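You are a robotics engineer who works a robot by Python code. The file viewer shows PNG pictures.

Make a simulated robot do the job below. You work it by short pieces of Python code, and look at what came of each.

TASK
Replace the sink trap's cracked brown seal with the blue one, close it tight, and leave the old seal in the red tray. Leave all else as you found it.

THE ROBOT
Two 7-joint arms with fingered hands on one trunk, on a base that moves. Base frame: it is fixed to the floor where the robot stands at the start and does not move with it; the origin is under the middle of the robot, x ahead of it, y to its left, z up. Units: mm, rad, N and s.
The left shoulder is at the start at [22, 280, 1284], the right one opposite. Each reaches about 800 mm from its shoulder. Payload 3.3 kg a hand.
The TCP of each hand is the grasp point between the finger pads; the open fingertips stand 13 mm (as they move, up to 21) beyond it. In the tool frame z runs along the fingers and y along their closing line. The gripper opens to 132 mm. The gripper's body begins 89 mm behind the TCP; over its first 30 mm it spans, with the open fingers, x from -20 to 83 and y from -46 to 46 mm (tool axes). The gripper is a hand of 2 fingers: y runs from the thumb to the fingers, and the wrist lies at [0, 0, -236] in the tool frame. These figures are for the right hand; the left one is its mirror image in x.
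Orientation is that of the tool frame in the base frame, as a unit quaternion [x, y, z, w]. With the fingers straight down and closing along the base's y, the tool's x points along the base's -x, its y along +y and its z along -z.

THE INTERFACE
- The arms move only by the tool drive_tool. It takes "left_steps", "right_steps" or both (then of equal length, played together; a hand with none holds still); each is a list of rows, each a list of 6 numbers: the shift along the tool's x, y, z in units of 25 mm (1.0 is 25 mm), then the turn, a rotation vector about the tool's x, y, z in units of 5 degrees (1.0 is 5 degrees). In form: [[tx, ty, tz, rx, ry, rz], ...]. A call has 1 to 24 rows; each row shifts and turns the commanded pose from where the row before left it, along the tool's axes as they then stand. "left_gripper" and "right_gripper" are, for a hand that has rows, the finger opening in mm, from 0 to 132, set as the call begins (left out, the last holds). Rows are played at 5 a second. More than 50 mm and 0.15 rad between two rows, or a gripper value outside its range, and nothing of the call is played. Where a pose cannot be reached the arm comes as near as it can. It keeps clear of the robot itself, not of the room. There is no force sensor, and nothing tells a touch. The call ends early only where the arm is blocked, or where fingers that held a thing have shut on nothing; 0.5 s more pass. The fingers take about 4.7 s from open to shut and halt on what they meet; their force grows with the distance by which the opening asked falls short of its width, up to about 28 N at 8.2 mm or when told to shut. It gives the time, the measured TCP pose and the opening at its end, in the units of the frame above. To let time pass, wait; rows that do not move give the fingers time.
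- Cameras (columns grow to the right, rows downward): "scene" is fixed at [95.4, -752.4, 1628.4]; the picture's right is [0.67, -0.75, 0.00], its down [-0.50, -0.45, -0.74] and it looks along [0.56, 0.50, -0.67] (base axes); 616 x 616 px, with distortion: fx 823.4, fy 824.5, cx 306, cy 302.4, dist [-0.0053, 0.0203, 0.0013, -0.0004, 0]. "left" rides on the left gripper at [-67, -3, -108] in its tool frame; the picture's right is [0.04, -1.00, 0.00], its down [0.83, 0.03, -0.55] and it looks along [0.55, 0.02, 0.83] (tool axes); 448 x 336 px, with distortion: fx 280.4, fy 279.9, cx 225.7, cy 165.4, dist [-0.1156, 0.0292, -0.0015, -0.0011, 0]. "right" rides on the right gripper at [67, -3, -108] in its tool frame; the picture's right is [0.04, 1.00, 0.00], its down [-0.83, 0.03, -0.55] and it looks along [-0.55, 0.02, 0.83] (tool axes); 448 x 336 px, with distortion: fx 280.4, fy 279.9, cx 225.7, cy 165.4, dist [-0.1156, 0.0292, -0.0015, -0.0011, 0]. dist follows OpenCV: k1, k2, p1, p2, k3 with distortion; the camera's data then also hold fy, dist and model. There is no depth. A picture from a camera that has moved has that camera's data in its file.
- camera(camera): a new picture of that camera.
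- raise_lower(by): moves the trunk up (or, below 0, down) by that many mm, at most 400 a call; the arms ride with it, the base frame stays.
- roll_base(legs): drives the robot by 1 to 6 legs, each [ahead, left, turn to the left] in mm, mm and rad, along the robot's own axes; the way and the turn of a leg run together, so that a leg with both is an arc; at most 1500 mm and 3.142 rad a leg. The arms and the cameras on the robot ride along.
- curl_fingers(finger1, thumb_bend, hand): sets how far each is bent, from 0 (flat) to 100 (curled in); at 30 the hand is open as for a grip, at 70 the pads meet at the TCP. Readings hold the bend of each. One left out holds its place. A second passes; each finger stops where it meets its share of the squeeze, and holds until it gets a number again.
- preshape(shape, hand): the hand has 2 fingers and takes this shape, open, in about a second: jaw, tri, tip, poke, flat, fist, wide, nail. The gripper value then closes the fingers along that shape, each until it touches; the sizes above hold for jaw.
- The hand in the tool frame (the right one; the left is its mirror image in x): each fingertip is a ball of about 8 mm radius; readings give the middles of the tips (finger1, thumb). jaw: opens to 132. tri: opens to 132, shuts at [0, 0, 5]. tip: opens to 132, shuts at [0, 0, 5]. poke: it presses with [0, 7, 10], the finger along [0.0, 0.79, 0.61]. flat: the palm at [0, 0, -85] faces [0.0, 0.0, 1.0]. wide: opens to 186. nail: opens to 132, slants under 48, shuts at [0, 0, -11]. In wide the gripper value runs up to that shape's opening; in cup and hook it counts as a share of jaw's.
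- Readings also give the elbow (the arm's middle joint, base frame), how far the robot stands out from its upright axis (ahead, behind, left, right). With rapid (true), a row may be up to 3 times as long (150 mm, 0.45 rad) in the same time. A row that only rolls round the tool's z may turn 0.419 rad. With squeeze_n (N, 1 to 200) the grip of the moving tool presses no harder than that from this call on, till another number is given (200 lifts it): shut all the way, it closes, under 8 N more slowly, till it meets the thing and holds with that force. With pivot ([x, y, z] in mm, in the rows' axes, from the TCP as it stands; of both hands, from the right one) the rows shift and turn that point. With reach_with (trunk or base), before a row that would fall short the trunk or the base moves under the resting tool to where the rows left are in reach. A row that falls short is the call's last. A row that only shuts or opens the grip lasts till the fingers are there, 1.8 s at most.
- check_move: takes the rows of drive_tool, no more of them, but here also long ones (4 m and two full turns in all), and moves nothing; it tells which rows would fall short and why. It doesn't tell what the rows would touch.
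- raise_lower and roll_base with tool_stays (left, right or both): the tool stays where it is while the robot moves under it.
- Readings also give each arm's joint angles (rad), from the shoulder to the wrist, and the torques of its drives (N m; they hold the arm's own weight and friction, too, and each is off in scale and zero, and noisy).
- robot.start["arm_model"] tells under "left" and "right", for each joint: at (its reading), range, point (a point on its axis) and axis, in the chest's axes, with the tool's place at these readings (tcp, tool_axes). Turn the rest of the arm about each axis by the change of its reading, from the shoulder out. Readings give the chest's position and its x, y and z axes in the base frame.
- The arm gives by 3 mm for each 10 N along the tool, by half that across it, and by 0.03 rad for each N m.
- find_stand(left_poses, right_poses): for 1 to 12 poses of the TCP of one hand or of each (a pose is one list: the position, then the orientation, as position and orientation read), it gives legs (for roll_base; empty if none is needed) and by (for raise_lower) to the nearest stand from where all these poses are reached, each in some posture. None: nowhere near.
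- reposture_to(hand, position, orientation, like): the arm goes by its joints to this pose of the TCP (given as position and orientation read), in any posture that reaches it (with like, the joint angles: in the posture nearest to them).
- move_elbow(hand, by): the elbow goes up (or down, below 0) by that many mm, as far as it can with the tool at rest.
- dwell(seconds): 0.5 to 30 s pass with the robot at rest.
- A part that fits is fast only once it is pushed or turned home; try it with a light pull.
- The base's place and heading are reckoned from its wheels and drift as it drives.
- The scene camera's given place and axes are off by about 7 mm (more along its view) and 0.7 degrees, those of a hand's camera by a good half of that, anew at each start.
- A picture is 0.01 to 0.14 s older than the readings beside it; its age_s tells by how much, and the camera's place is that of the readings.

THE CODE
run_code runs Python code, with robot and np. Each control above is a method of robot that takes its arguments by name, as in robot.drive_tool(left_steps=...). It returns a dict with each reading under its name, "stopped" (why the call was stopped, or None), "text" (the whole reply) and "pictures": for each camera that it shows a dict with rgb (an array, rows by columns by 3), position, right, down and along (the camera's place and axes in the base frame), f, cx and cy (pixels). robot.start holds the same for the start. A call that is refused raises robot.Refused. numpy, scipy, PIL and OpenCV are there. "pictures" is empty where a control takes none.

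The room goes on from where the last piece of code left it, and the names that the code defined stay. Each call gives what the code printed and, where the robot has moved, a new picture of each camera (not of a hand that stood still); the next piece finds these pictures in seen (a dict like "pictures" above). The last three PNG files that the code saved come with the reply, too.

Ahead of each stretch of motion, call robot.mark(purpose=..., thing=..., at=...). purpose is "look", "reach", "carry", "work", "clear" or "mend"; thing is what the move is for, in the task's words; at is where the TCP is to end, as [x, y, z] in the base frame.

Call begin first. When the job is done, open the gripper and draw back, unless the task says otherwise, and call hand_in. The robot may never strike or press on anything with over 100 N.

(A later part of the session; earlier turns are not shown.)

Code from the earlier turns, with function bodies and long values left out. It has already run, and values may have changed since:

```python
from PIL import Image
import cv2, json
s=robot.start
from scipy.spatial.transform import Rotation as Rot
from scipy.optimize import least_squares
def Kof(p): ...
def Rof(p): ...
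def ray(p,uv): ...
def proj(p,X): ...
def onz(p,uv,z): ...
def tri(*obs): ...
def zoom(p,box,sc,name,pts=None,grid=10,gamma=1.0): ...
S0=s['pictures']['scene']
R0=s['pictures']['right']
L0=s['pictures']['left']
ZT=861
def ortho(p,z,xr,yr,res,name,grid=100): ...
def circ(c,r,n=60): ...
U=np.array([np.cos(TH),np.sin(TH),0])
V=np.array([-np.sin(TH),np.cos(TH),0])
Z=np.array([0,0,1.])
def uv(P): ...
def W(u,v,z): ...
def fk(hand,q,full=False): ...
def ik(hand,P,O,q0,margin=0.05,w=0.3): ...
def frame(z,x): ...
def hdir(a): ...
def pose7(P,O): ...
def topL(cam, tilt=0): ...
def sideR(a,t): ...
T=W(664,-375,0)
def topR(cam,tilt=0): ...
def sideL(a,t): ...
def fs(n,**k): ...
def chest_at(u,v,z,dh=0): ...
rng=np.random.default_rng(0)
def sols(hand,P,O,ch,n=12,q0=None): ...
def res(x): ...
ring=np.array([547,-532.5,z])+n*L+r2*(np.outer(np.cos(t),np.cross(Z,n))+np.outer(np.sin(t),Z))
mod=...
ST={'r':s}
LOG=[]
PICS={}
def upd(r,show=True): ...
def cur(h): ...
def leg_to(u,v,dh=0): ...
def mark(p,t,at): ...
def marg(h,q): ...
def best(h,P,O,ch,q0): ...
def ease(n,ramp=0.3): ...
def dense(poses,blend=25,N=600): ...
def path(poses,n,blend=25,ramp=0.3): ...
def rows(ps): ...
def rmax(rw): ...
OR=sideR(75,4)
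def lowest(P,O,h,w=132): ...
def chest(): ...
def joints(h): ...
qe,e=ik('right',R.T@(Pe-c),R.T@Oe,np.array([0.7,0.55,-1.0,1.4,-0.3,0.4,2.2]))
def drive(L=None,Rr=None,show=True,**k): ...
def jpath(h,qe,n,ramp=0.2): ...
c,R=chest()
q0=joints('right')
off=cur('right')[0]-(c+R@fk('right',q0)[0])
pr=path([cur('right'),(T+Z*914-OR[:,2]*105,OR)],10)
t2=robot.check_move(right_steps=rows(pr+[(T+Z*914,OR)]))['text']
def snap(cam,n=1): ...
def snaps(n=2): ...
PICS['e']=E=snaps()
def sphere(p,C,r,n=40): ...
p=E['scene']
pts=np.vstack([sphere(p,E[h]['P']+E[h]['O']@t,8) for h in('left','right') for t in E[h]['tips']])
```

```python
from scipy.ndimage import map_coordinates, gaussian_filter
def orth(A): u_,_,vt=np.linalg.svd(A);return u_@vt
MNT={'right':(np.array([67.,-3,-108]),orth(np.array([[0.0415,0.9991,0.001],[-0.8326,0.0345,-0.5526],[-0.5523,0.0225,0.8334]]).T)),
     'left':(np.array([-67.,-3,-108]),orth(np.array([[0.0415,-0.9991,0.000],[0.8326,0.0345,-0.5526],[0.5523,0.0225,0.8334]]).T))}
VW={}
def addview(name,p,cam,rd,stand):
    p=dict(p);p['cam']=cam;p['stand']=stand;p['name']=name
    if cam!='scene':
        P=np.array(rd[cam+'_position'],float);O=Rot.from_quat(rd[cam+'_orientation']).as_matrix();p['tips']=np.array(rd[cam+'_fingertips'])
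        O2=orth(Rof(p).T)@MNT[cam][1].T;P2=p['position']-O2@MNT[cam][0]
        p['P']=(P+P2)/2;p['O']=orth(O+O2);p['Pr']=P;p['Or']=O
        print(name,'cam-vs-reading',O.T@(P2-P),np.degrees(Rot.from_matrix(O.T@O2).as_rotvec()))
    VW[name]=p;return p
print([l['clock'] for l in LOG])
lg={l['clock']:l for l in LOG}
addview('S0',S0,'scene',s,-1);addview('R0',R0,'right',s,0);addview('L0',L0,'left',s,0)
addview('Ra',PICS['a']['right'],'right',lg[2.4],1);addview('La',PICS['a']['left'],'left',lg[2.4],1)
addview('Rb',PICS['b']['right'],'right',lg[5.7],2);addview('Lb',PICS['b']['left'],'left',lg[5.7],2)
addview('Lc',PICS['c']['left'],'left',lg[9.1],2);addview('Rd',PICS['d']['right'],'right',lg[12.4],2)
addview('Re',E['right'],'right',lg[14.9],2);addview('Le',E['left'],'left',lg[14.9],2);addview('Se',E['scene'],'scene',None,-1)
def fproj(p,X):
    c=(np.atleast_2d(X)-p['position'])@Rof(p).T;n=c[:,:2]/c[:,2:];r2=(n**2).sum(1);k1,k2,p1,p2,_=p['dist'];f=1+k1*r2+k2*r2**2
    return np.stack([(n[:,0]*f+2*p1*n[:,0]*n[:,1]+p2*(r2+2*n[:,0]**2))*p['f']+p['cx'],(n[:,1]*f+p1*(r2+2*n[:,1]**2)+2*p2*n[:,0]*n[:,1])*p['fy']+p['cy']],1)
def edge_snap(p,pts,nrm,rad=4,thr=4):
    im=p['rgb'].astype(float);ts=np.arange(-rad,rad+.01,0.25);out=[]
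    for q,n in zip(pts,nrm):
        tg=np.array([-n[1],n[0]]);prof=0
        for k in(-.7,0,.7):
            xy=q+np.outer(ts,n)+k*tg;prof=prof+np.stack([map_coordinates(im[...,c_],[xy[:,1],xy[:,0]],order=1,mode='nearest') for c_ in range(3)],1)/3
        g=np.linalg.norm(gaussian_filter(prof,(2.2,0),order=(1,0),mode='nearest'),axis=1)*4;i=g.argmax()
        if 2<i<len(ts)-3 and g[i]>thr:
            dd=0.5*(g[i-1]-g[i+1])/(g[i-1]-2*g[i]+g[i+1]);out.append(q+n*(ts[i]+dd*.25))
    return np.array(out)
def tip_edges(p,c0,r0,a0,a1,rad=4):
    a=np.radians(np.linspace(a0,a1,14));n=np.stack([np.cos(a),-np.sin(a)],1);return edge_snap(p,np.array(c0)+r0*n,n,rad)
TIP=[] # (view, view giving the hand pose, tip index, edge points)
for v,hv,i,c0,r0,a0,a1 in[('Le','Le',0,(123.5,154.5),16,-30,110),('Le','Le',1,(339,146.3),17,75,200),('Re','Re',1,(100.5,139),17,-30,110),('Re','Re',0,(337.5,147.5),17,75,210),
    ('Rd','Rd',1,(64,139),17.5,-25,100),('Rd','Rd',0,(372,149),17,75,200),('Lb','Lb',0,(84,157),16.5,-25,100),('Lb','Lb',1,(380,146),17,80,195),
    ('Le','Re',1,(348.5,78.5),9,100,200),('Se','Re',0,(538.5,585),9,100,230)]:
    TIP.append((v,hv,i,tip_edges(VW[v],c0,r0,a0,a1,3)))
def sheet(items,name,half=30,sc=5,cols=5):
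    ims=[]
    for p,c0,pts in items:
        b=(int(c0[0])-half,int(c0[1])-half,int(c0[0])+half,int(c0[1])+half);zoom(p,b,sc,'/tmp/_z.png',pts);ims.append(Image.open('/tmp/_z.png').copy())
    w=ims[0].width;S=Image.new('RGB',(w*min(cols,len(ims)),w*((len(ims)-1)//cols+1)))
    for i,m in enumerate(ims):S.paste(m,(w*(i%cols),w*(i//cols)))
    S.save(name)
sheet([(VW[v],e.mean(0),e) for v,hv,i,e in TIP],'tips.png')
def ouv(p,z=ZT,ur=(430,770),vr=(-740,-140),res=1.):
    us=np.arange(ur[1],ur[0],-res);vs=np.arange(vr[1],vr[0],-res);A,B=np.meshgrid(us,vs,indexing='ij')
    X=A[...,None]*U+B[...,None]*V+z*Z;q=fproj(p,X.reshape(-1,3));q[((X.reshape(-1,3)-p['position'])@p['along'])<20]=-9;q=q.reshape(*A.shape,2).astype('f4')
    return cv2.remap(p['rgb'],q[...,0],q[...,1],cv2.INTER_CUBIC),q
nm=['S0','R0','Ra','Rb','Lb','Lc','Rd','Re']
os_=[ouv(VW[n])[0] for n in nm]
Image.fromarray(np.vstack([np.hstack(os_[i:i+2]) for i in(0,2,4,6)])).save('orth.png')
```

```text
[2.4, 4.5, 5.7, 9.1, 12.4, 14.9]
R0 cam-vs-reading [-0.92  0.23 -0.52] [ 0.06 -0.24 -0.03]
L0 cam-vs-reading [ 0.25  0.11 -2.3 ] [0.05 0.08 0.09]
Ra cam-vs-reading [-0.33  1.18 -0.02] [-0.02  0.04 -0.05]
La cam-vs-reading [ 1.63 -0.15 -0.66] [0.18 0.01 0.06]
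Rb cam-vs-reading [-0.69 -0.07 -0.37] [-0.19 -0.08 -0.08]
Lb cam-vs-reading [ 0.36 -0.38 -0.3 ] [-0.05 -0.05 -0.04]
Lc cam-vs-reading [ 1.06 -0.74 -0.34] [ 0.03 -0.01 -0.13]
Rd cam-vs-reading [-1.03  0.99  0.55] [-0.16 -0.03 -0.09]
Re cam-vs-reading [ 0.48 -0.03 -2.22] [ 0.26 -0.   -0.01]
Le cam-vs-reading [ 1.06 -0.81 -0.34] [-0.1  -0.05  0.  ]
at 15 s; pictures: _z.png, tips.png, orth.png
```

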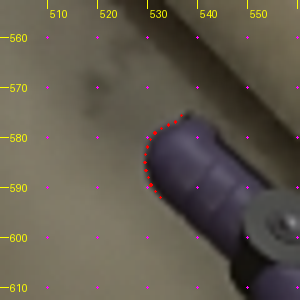

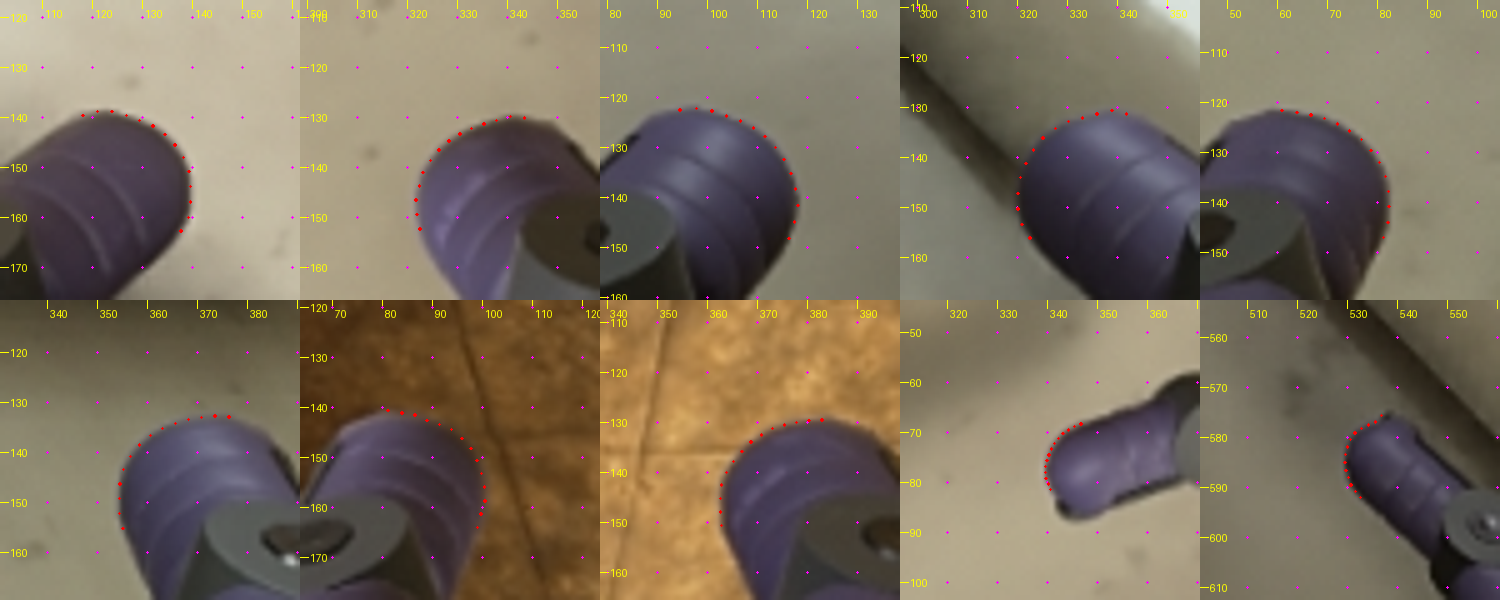

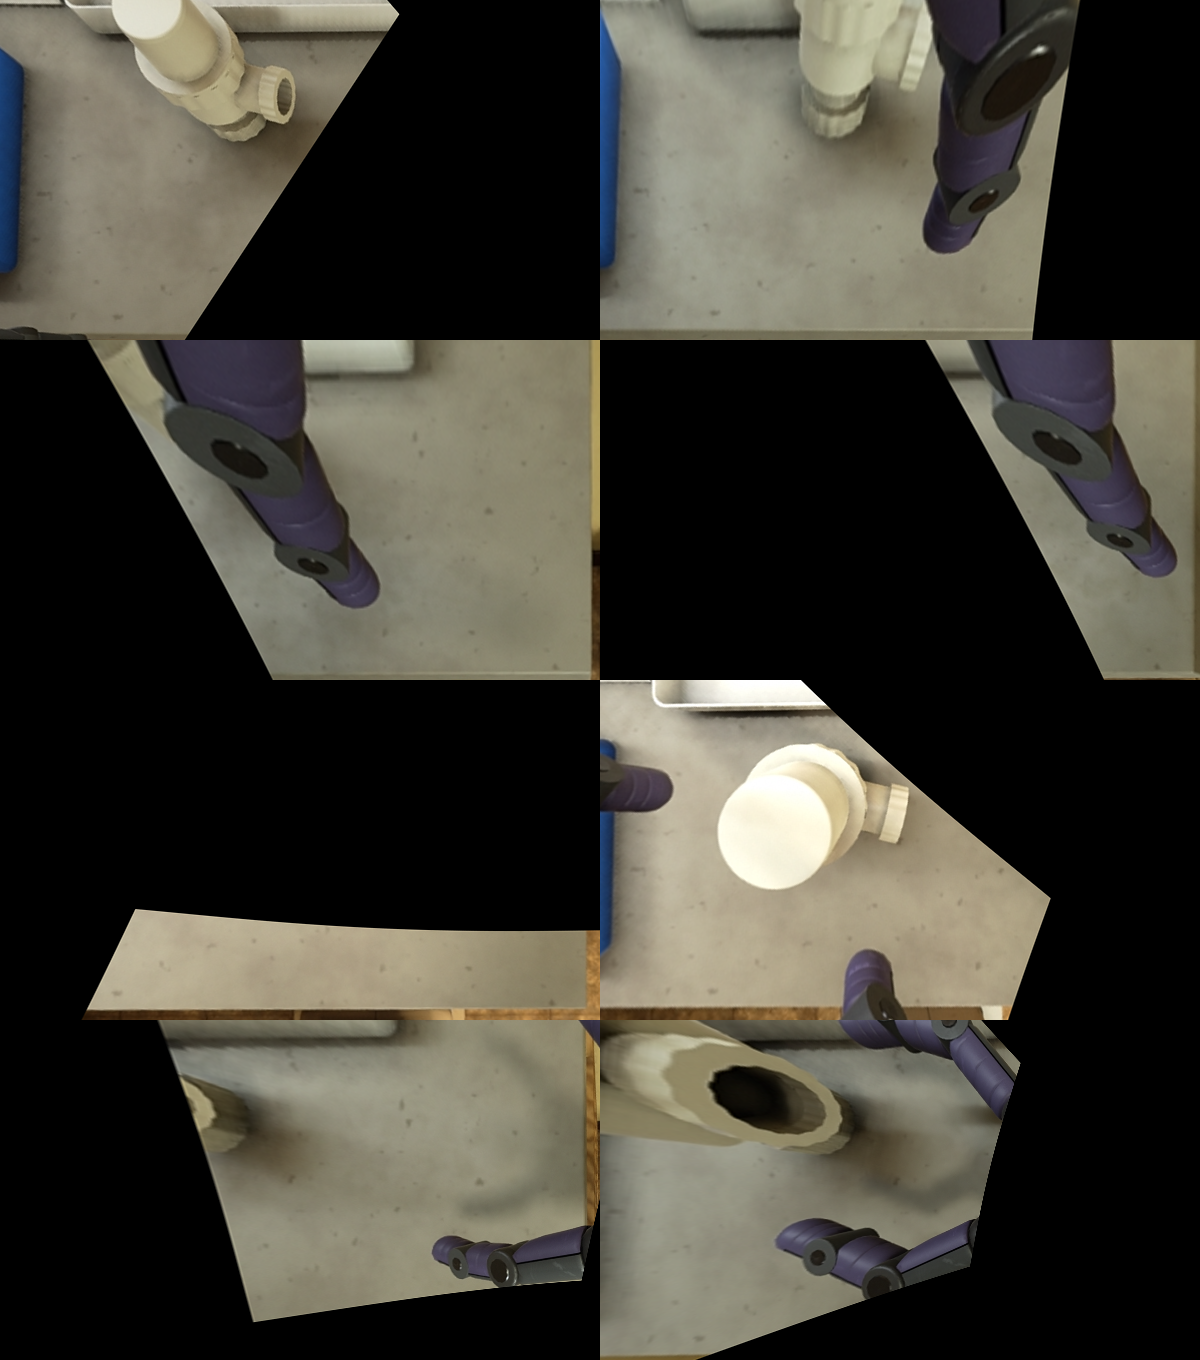

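```python
def prep(p,z,**k):
    a,q=ouv(p,z,**k);f=a.astype('f4');g=np.log(f.mean(2)+8);hp=cv2.GaussianBlur(g,(0,0),1.4)-cv2.GaussianBlur(g,(0,0),5)
    bad=(f.mean(2)<45)|(f[...,2]>f[...,1]+4)|(f.mean(2)>228)|(np.abs(hp)>0.16)|(q[...,0]<2)|(q[...,1]<2)|(q[...,0]>p['rgb'].shape[1]-3)|(q[...,1]>p['rgb'].shape[0]-3)
    m=np.zeros(p['rgb'].shape[:2],np.uint8);big=np.vstack([circ((548,-530,zz),rr) for zz,rr in[(861,45),(965,52),(1025,40)]]+[ring+8*hdir(-105)])
    ok=((big-p['position'])@p['along'])>0.55*np.linalg.norm(big-p['position'],axis=1)
    if ok.sum()>3: cv2.fillConvexPoly(m,cv2.convexHull(fproj(p,big[ok]).astype('i4')),1)
    bad|=cv2.remap(m,q[...,0],q[...,1],cv2.INTER_NEAREST)>0;bad[:50]=True;bad[-14:]=True;bad[:,:35]=True;bad[:,-14:]=True
    return hp,cv2.dilate(bad.astype('u1'),np.ones((11,11)))>0,q
def match(A,B,S=16,h=17,thr=0.66):
    ha,ba,qa=A;hb,bb,qb=B;out=[]
    for i in range(h,ha.shape[0]-h,14):
        for j in range(h,ha.shape[1]-h,14):
            if ba[i-h:i+h+1,j-h:j+h+1].any():continue
            t=ha[i-h:i+h+1,j-h:j+h+1];i0=max(0,i-h-S);j0=max(0,j-h-S);w=hb[i0:i+h+S+1,j0:j+h+S+1]
            cc=cv2.matchTemplate(w,t,cv2.TM_CCOEFF_NORMED);y,x=np.unravel_index(cc.argmax(),cc.shape)
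            if cc[y,x]<thr or y<3 or x<3 or y>=cc.shape[0]-3 or x>=cc.shape[1]-3:continue
            c2=cc.copy();c2[y-3:y+4,x-3:x+4]=0
            if c2.max()>cc[y,x]-0.2:continue
            if bb[i0+y:i0+y+2*h+1,j0+x:j0+x+2*h+1].any():continue
            dy=.5*(cc[y-1,x]-cc[y+1,x])/(cc[y-1,x]-2*cc[y,x]+cc[y+1,x]);dx=.5*(cc[y,x-1]-cc[y,x+1])/(cc[y,x-1]-2*cc[y,x]+cc[y,x+1])
            out.append(np.r_[qa[i,j],[map_coordinates(qb[...,k],[[i0+y+h+dy],[j0+x+h+dx]],order=1)[0] for k in(0,1)]])
    return np.array(out)
nm=['S0','R0','Ra','Rb','Lb','Lc','Rd','Re'];PR={n:prep(VW[n],ZT+2) for n in nm};MT={}
for i,a in enumerate(nm):
    for b in nm[i+1:]:
        m=match(PR[a],PR[b])
        if len(m)>2: MT[a,b]=m[rng.permutation(len(m))[:25]];print(a,b,len(m),end='; ')
def nrm_(p,q):
    n=cv2.undistortPointsIter(np.array(q,float).reshape(-1,1,2),Kof(p),np.array(p['dist'],float),None,None,(3,50,1e-9))[:,0];d=np.c_[n,np.ones(len(n))];return d/np.linalg.norm(d,axis=1,keepdims=True)
_NC={}
def nrm(p,q):
    k=(p['cam'],q.tobytes())
    if k not in _NC:_NC[k]=nrm_(p,q)
    return _NC[k]
def rv(d): return cv2.Rodrigues(np.radians(np.array(d,float)))[0]
PAR={};PRI={}
def par(n,x0,sg):
    if n not in PAR: PAR[n]=np.array(x0,float)
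    PRI[n]=(np.array(x0,float),np.array(sg,float))
par('left',[0]*6,[3.5]*3+[.4]*3);par('right',[0]*6,[3.5]*3+[.4]*3);par('scene',[0]*6,[8]*3+[.7]*3);par('zt',[861],[20]);par('rt',[8],[.4])
par('st0',[0]*3,[6,6,.6]);par('st1',[0]*3,[3,3,.3]);par('st2',[0]*3,[.01,.01,.001])
def cal(v,X=None):
    X=X or PAR;p=dict(VW[v] if isinstance(v,str) else v);c_=p['cam']
    if c_=='scene':
        p['position']=p['position']+X['scene'][:3];Rc=rv(X['scene'][3:])@Rof(p).T
    else:
        P,O=p['P'],p['O'];k='v_'+p['name']
        if k in X: P=P+X[k][:3];O=rv(X[k][3:])@O
        k='st%d'%p['stand']
        if k in X: Rs=rv([0,0,X[k][2]]);P=Rs@(P-T)+T+np.r_[X[k][:2],0];O=Rs@O
        p['P'],p['O']=P,O;p['position']=P+O@(MNT[c_][0]+X[c_][:3]);Rc=O@rv(X[c_][3:])@MNT[c_][1]
    p['right'],p['down'],p['along']=Rc.T;return p
def hit(p,q,z): d=nrm(p,np.ascontiguousarray(q))@Rof(p);return p['position']+d*((z-p['position'][2])/d[:,2])[:,None]
def circ_res(p,q,C,r,N=Z):
    d=nrm(p,q)@Rof(p);Xh=p['position']+d*(((C-p['position'])@N)/(d@N))[:,None];e=Xh-C;e/=np.linalg.norm(e,axis=1,keepdims=True)
    a=fproj(p,C+r*e);b=fproj(p,C+r*e+0.1*np.cross(N,e))-a;b/=np.linalg.norm(b,axis=1,keepdims=True);return (q-a)[:,0]*b[:,1]-(q-a)[:,1]*b[:,0]
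EXTRA=[]
def BA(verbose=True):
    used=sorted({v for k in MT for v in k}|{t[0] for t in TIP}|{t[1] for t in TIP}|{v for e in EXTRA for v in e[1]})
    for v in used:
        if VW[v]['cam']!='scene': par('v_'+v,[0]*6,[.5]*3+[.1]*3)
    names=list(PRI);ix=np.cumsum([0]+[len(PAR[n]) for n in names])
    def f(x,parts=False):
        X={n:x[ix[i]:ix[i+1]] for i,n in enumerate(names)};C={v:cal(v,X) for v in used};o={}
        for (a,b),m in MT.items():
            Xa=hit(C[a],m[:,:2],X['zt'][0]);Xb=hit(C[b],m[:,2:],X['zt'][0]);o[a+b]=(Xa-Xb)[:,:2].ravel()/0.7
        for v,hv,i,e in TIP:
            c0=C[hv]['P']+C[hv]['O']@(C[hv]['tips'][i]*[0,1,1])-C[v]['position'];d=nrm(C[v],e)@Rof(C[v]);o['tip'+v+hv+str(i)]=(np.linalg.norm(np.cross(d,c0),axis=1)-X['rt'][0])/0.9
        for n,vs,fn in EXTRA:o[n]=fn(X,C)
        if parts:return o
        dat=np.concatenate(list(o.values()));dat=np.sign(dat)*np.sqrt(2*np.log1p(dat**2/2))
        return np.concatenate([dat]+[(X[n]-PRI[n][0])/PRI[n][1] for n in names])
    r=least_squares(f,np.concatenate([PAR[n] for n in names]),x_scale=np.concatenate([np.minimum(PRI[n][1],1) for n in names]),max_nfev=15,ftol=1e-5)
    sd=np.sqrt(np.diag(np.linalg.inv(r.jac.T@r.jac)))
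    for i,n in enumerate(names):
        PAR[n]=r.x[ix[i]:ix[i+1]]
        if verbose and not n.startswith('v_'):print(n,PAR[n],'+-',sd[ix[i]:ix[i+1]])
    if verbose:print({k:round(float(np.sqrt(np.median(v**2))*1.48),2) for k,v in f(r.x,True).items()})
import time;t0=time.time();BA();print(time.time()-t0)
```

```text
S0 R0 125; S0 Lb 4; S0 Lc 35; S0 Re 3; R0 Ra 9; R0 Lb 35; R0 Lc 38; R0 Rd 3; R0 Re 23; Ra Lb 14; Ra Lc 6; Ra Rd 85; Lb Lc 24; Lc Rd 25; Lc Re 23; Rd Re 4; left [-2.22  1.96 -4.39 -0.07 -0.21  0.07] +- [0.41 0.39 0.52 0.11 0.13 0.1 ]
right [-2.01  3.02  0.05 -0.11 -0.67  0.12] +- [0.33 0.32 0.51 0.09 0.08 0.09]
scene [ 0.96 -0.2  -0.57  0.14 -0.63  0.29] +- [3.11 3.   2.86 0.19 0.2  0.13]
zt [860.48] +- [0.65]
rt [8.03] +- [0.19]
st0 [-0.69  0.86  0.43] +- [1.12 1.26 0.15]
st1 [0.4  1.23 0.07] +- [1.15 1.04 0.14]
st2 [-0. -0. -0.] +- [0.01 0.01 0.  ]
{'S0R0': 0.3, 'S0Lb': 0.4, 'S0Lc': 0.39, 'S0Re': 0.66, 'R0Ra': 0.51, 'R0Lb': 0.32, 'R0Lc': 0.31, 'R0Rd': 0.44, 'R0Re': 0.71, 'RaLb': 0.32, 'RaLc': 0.39, 'RaRd': 0.67, 'LbLc': 0.25, 'LcRd': 0.43, 'LcRe': 0.57, 'RdRe': 0.75, 'tipLeLe0': 0.28, 'tipLeLe1': 0.74, 'tipReRe1': 0.18, 'tipReRe0': 0.43, 'tipRdRd1': 0.38, 'tipRdRd0': 0.44, 'tipLbLb0': 0.09, 'tipLbLb1': 0.27, 'tipLeRe1': 0.22, 'tipSeRe0': 0.08}
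0.6783053874969482
at 15 s; pictures: none, as the robot has not moved
```

```python
def circ_edges(p,C,r,a0=0,a1=360,n=48,rad=3,N=Z,thr=4):
    # angles measured from the direction toward the camera
    C=np.array(C,float);F=frame(N,p['position']-C);a=np.radians(np.linspace(a0,a1,n,endpoint=False))
    e=np.outer(np.cos(a),F[:,0])+np.outer(np.sin(a),F[:,1]);q=fproj(p,C+r*e);t=fproj(p,C+r*e+.1*np.cross(N,e))-q;t/=np.linalg.norm(t,axis=1,keepdims=True)
    ok=(q[:,0]>3)&(q[:,1]>3)&(q[:,0]<p['rgb'].shape[1]-4)&(q[:,1]<p['rgb'].shape[0]-4)
    return edge_snap(p,q[ok],np.c_[t[:,1],-t[:,0]][ok],rad,thr)
Cl,Cr,Cs=cal('Le'),cal('Re'),cal('S0')
top,er=tri((Cl,(213.5,113)),(Cs,(452.5,440.7)));print(uv(top),er)
oc,er=tri((Cr,(231.8,111.5)),(Cs,(472.3,568.4)));print(uv(oc),er)
eL=circ_edges(Cl,top,28.3);eS=circ_edges(Cs,top,27.8,rad=2)
r_=least_squares(lambda x:np.r_[circ_res(Cl,eL,x[:3],x[3]),circ_res(Cs,eS,x[:3],x[3])],np.r_[top,28],loss='soft_l1',f_scale=.4);print(uv(r_.x[:3]),r_.x[3],np.std(r_.fun));top=r_.x[:3]
d=uv(oc-top);print('outlet',np.degrees(np.arctan2(d[1],d[0])),np.hypot(d[0],d[1]))
T0=top*[1,1,0]
mod=np.vstack([circ(T0+Z*z,r) for z,r in[(top[2],r_.x[3]),(967.5,31),(967.5,41.5),(942.5,42.5),(895,35.5),(882,33),(860.5,34)]])
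zoom(Cs,(380,400,520,600),6,'t.png',proj(Cs,mod));zoom(Cl,(150,0,310,170),6,'t2.png',proj(Cl,mod));zoom(Cr,(150,0,310,170),6,'t3.png',proj(Cr,mod))
print('in left tool',Cl['O'].T@(top-Cl['P']),'in right tool',Cr['O'].T@(T0+Z*915-Cr['P']))
print(uv(Cl['P']),uv(Cr['P']))
```

```text
[ 671.44 -367.82 1024.44] [0.2, 0.2]
[ 653.12 -437.66  919.22] [0.3, 0.3]
[ 670.56 -367.47 1026.22] 27.9615153112199 0.60895551557998
outlet -103.95268070399729 72.3308132369381
in left tool [-2.4   9.1  43.93] in right tool [  1.63   4.57 113.84]
[ 663.06 -372.8  1070.19] [ 636.75 -476.09  921.44]
at 15 s; pictures: t.png, t2.png, t3.png
```

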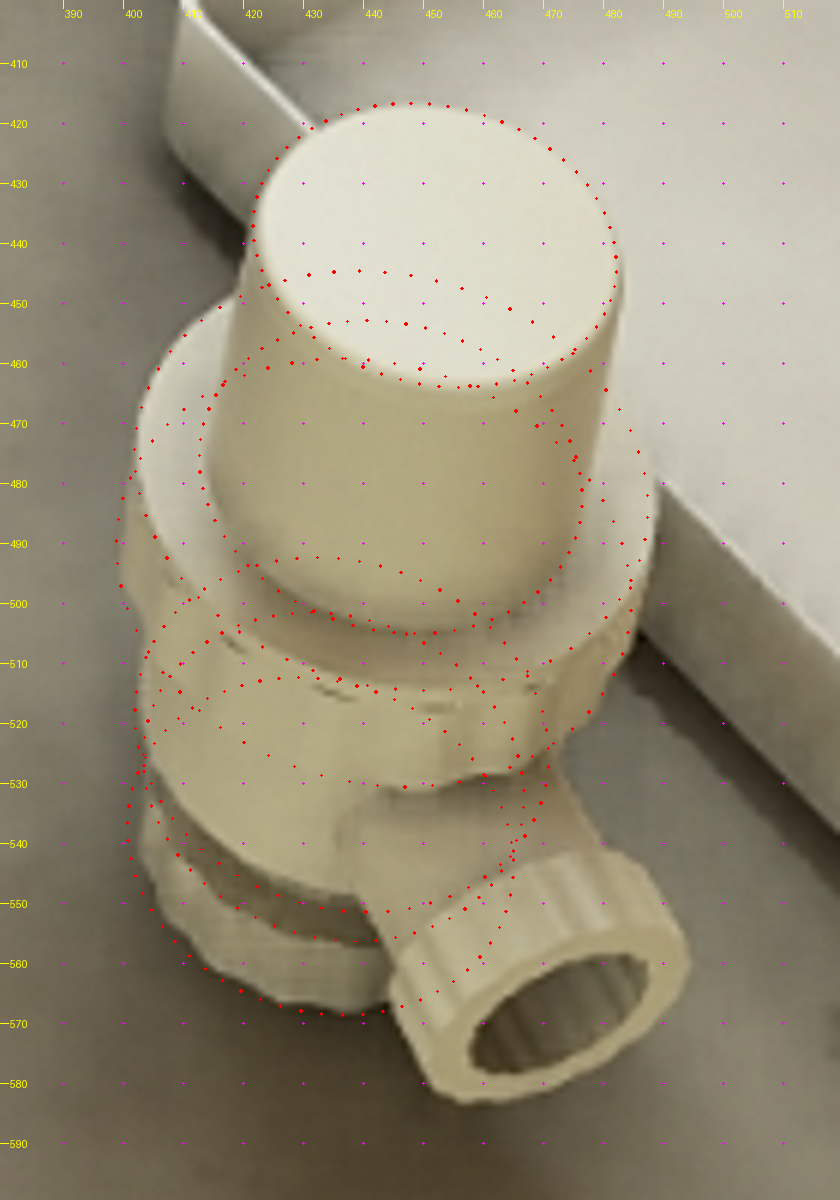

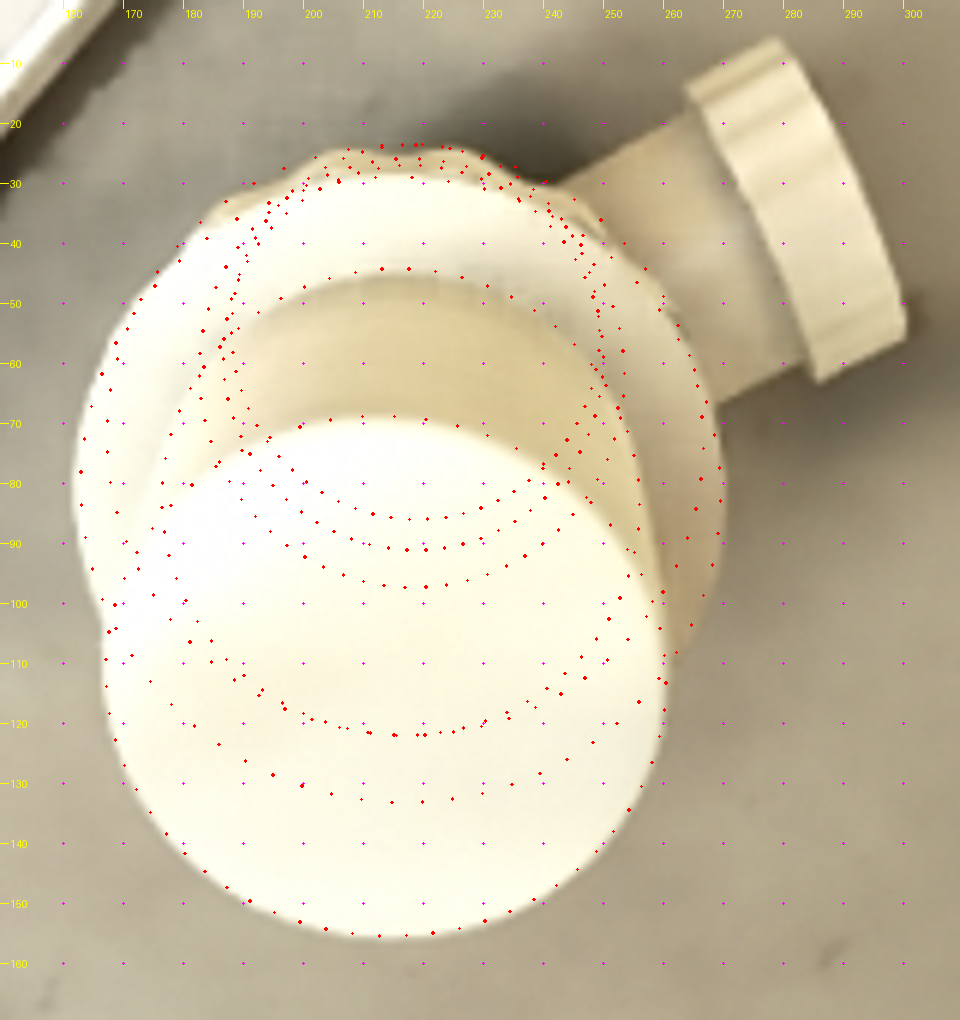

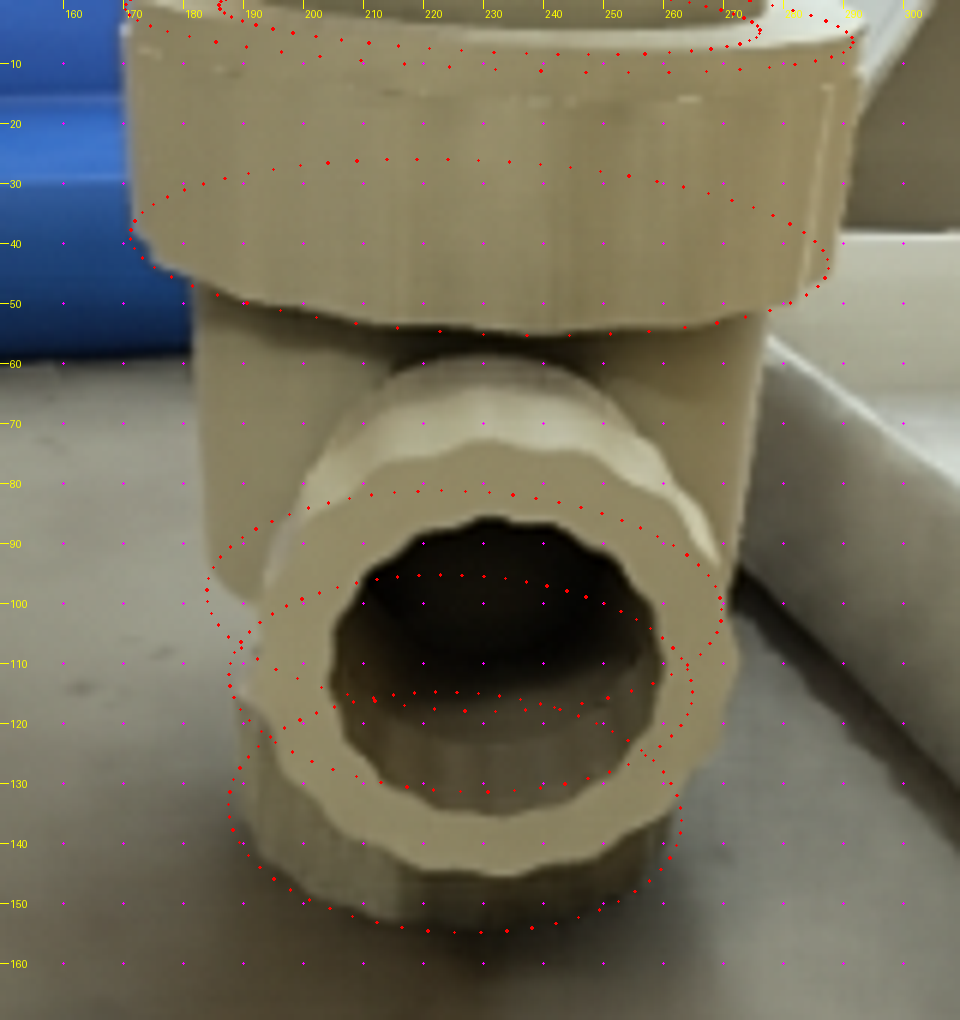

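```python
T0=W(671.2,-367.9,0);OR=sideR(75.5,4)
def est(h,v=None):
    p=cal(v);return p['P'],p['O']
PHOLD=T0+Z*919-OR[:,2]*4
pl=path([est('left','Le'),(T0+Z*1035,topL(-48)),(T0+Z*993,topL(-55))],10)
pr=path([est('right','Re'),(PHOLD-OR[:,2]*50,OR),(PHOLD,OR)],10)
t2=robot.check_move(left_steps=rows(pl),right_steps=rows(pr))['text'];print(t2)
STAND=[2]
def look(tag,cams=('scene','left','right'),n=2):
    out=[]
    for c_ in cams:
        p=snap(c_,n);addview(c_[0].upper()+tag,p,c_,ST['r'],STAND[0] if c_!='scene' else -1);out.append(cal(c_[0].upper()+tag))
    return out
if t2.startswith('every'):
    mark('reach','sink trap',pl[-1][0]);r=drive(L=pl,Rr=pr,left_gripper=76,right_gripper=86)
    Cs,Cl,Cr=look('f')
```

```text
every row is in reach
left fingertips at the last pose, as now bent (base frame): [[605.0, -510.0, 989.0], [506.0, -546.0, 989.0]]
right fingertips at the last pose, as now bent (base frame): [[604.0, -554.0, 917.0], [506.0, -499.0, 917.0]]
t 17.9 stopped: None
  left uvz [ 671.34 -368.62  994.5 ] z [0.001, -0.003, -1.0] x [-0.57, 0.821, -0.003] w 76.1 tips [[-0.8, 45.8, 7.0], [0.1, -47.1, 5.3]] 
     q [2.103, -0.099, -2.48, 1.183, -0.801, 0.806, -2.735] tq [19.01, 1.61, 2.25, -3.17, 0.17, 0.04, -0.05] el [ 471.53 -262.82 1357.6 ]
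  right uvz [ 671.5  -371.17  918.5 ] z [0.256, 0.964, -0.071] x [0.02, 0.068, 0.997] w 84.3 tips [[-0.2, 51.5, 4.3], [0.2, -51.4, 5.7]] 
     q [0.768, 0.023, -0.965, 0.85, -0.504, 0.44, 1.984] tq [14.36, -3.33, 3.14, 4.02, 0.57, 0.75, -0.05] el [ 417.37 -758.67 1033.7 ]
  base uv [ 187.68 -495.79] dh -0.13 chest [ 193.45 -495.71 1232.7 ]
Lf cam-vs-reading [ 0.44  1.09 -1.25] [-0.01  0.12 -0.07]
Rf cam-vs-reading [-1.72 -0.41 -0.8 ] [-0.01  0.07 -0.03]
at 18 s; pictures: scene, right, left
```

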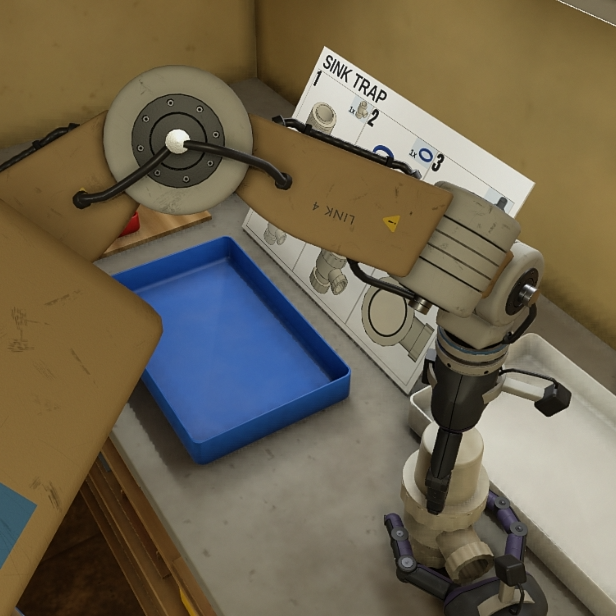

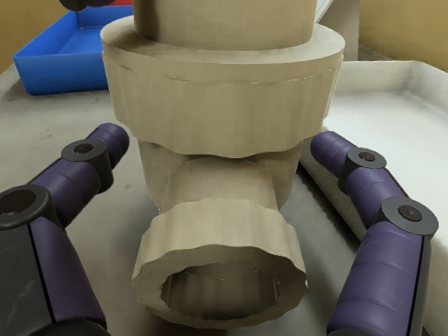

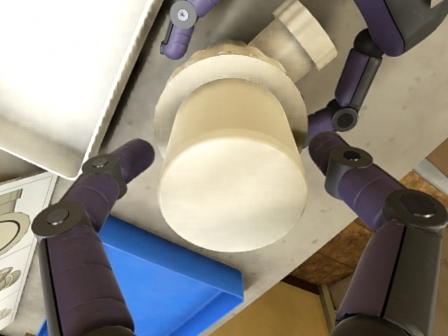

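```python
def trapmod(T0,dz=0,cup=True):
    L=[(898,35.6),(860.5,34)]+([(1024+dz,28.3),(969.5+dz,30.8),(969.5+dz,41.5),(942.5+dz,42.5)] if cup else [])
    return np.vstack([circ(T0+Z*z,r) for z,r in L])
mod=trapmod(T0)
def tipsov(C,*hs): return np.vstack([sphere(C,h['P']+h['O']@t,8) for h in hs for t in h['tips']])
zoom(Cl,(90,0,380,270),4,'t2.png',np.vstack([proj(Cl,mod),tipsov(Cl,Cl,Cr)]));zoom(Cr,(70,0,380,270),4,'t3.png',np.vstack([proj(Cr,mod),tipsov(Cr,Cr)]))
print('in left tool',Cl['O'].T@(T0+Z*988-Cl['P']),'in right tool',Cr['O'].T@(T0+Z*919-Cr['P']))
```

```text
in left tool [ 0.47 -0.25  7.12] in right tool [ 1.57 -0.92  3.44]
at 18 s; pictures: t2.png, t3.png
```

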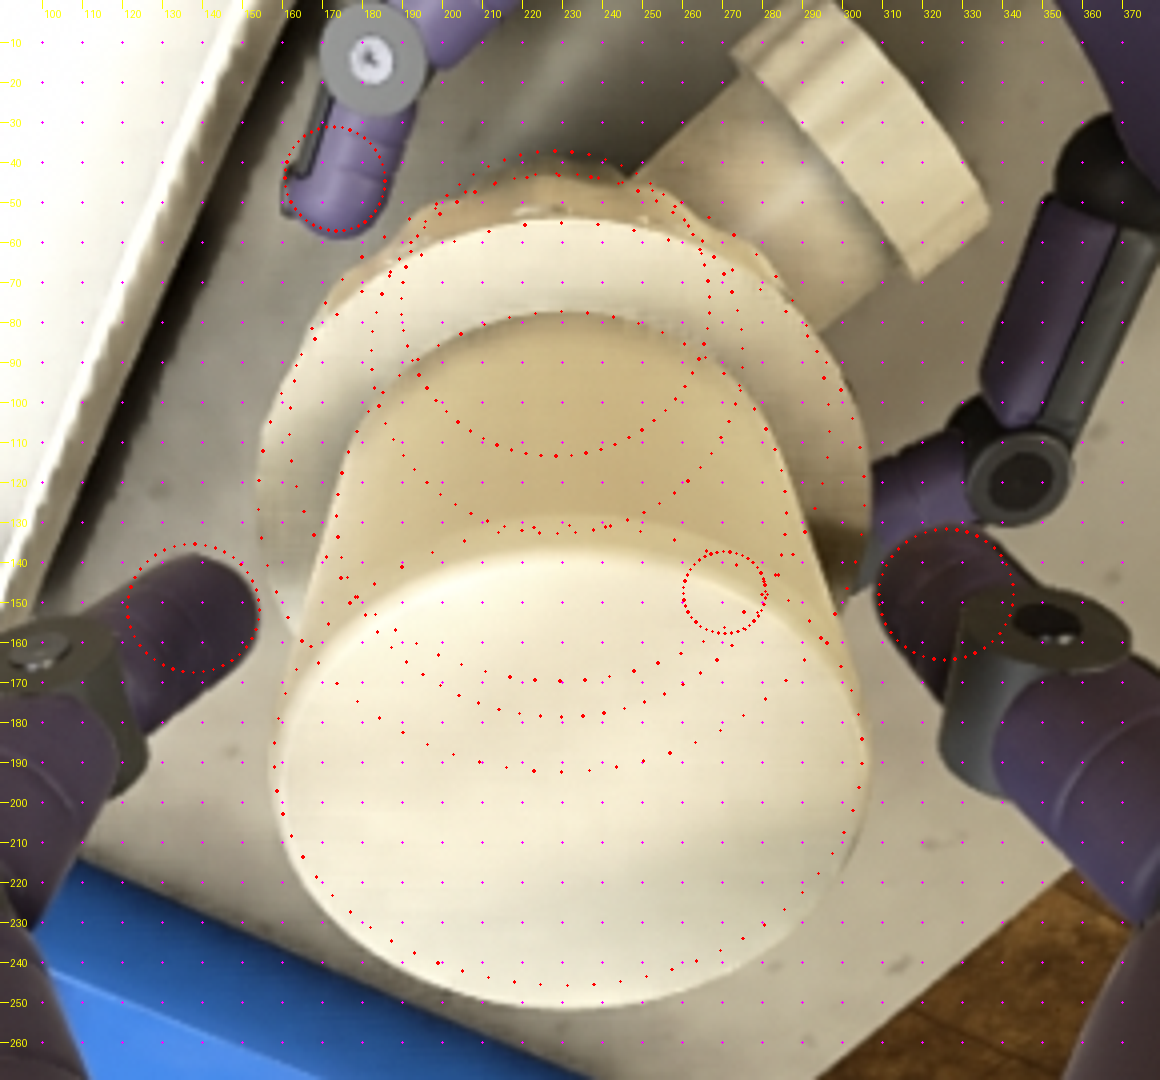

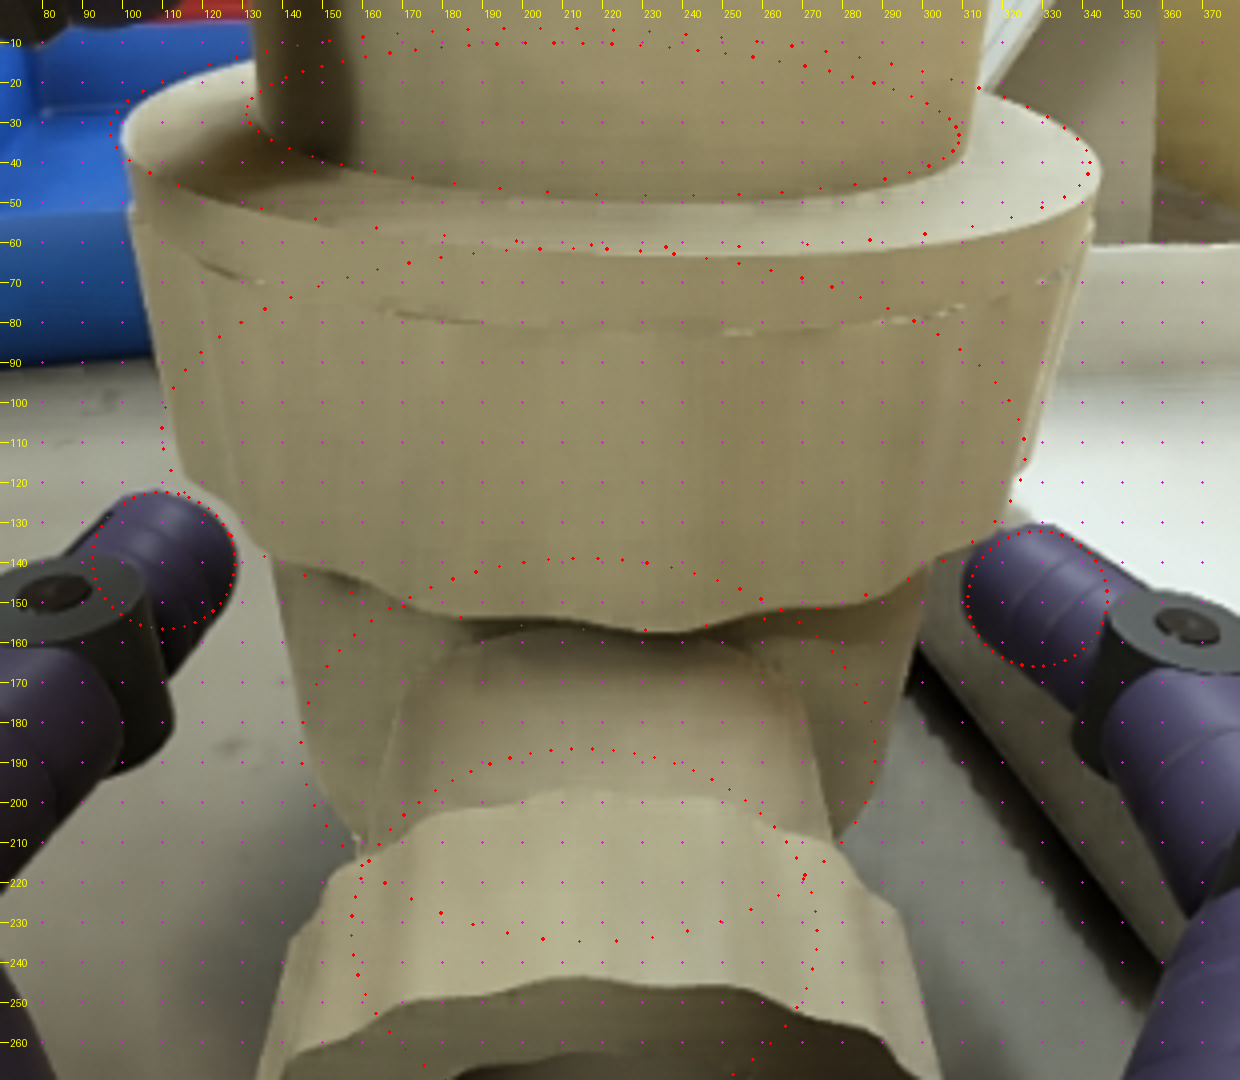

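```python
Z6=[[0.]*6]
mark('reach','sink trap body',PHOLD)
r=upd(robot.drive_tool(right_steps=Z6,right_gripper=0))
mark('reach','sink trap cup',T0+Z*993)
r=upd(robot.drive_tool(left_steps=Z6,left_gripper=0));print([l for l in r['text'].split('\n') if 'allow' in l or 'hold' in l])
Cs,Cl,Cr=look('g')
zoom(Cl,(90,0,380,270),4,'t2.png',np.vstack([proj(Cl,mod),tipsov(Cl,Cl,Cr)]));zoom(Cr,(70,0,380,270),4,'t3.png',np.vstack([proj(Cr,mod),tipsov(Cr,Cr)]))
```

```text
t 19.6 stopped: None
  left uvz [ 671.52 -368.89  994.  ] z [0.001, -0.003, -1.0] x [-0.57, 0.821, -0.003] w 76.1 tips [[-0.8, 45.8, 7.0], [0.1, -47.1, 5.3]] 
     q [2.101, -0.101, -2.482, 1.18, -0.801, 0.808, -2.735] tq [19.8, 2.09, 2.43, -3.05, 0.11, -0.01, -0.05] el [ 471.53 -262.82 1357.6 ]
  right uvz [ 671.66 -370.61  918.6 ] z [0.254, 0.965, -0.07] x [0.018, 0.068, 0.998] w 63.8 tips [[-0.3, 39.5, 5.0], [0.4, -40.6, 5.3]] 
     q [0.77, 0.021, -0.967, 0.846, -0.504, 0.443, 1.983] tq [13.8, -2.2, 3.55, 4.17, 0.77, 0.74, -0.04] el [ 420.38 -758.7  1030.9 ]
  base uv [ 187.68 -495.79] dh -0.13 chest [ 193.4  -495.51 1232.7 ]
t 21.1 stopped: None
  left uvz [ 671.1  -368.48  992.8 ] z [0.0, 0.0, -1.0] x [-0.573, 0.82, 0.0] w 53.4 tips [[0.7, 34.2, 4.4], [0.5, -34.6, 3.8]] 
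     q [2.101, -0.101, -2.48, 1.18, -0.801, 0.806, -2.731] tq [20.63, 2.83, 2.36, -3.22, -0.03, -0.18, -0.11] el [ 471.53 -262.82 1357.6 ]
  right uvz [ 671.13 -370.95  919.2 ] z [0.257, 0.964, -0.068] x [0.019, 0.065, 0.998] w 63.8 tips [[-0.3, 39.5, 5.0], [0.4, -40.6, 5.3]] 
     q [0.77, 0.021, -0.965, 0.848, -0.503, 0.44, 1.984] tq [13.22, -2.29, 3.49, 4.43, 0.63, 0.58, -0.04] el [ 420.38 -758.7  1030.9 ]
  base uv [ 187.68 -495.79] dh -0.13 chest [ 193.52 -495.58 1232.7 ]
["left joints allow a turn about the tool's z of: [0.349, -6.109]"]
Lg cam-vs-reading [-0.34  0.73 -1.33] [ 0.01 -0.06  0.  ]
Rg cam-vs-reading [-2.14  0.44 -0.36] [-0.03 -0.09 -0.01]
at 21 s; pictures: scene, right, left, t2.png, t3.png
```

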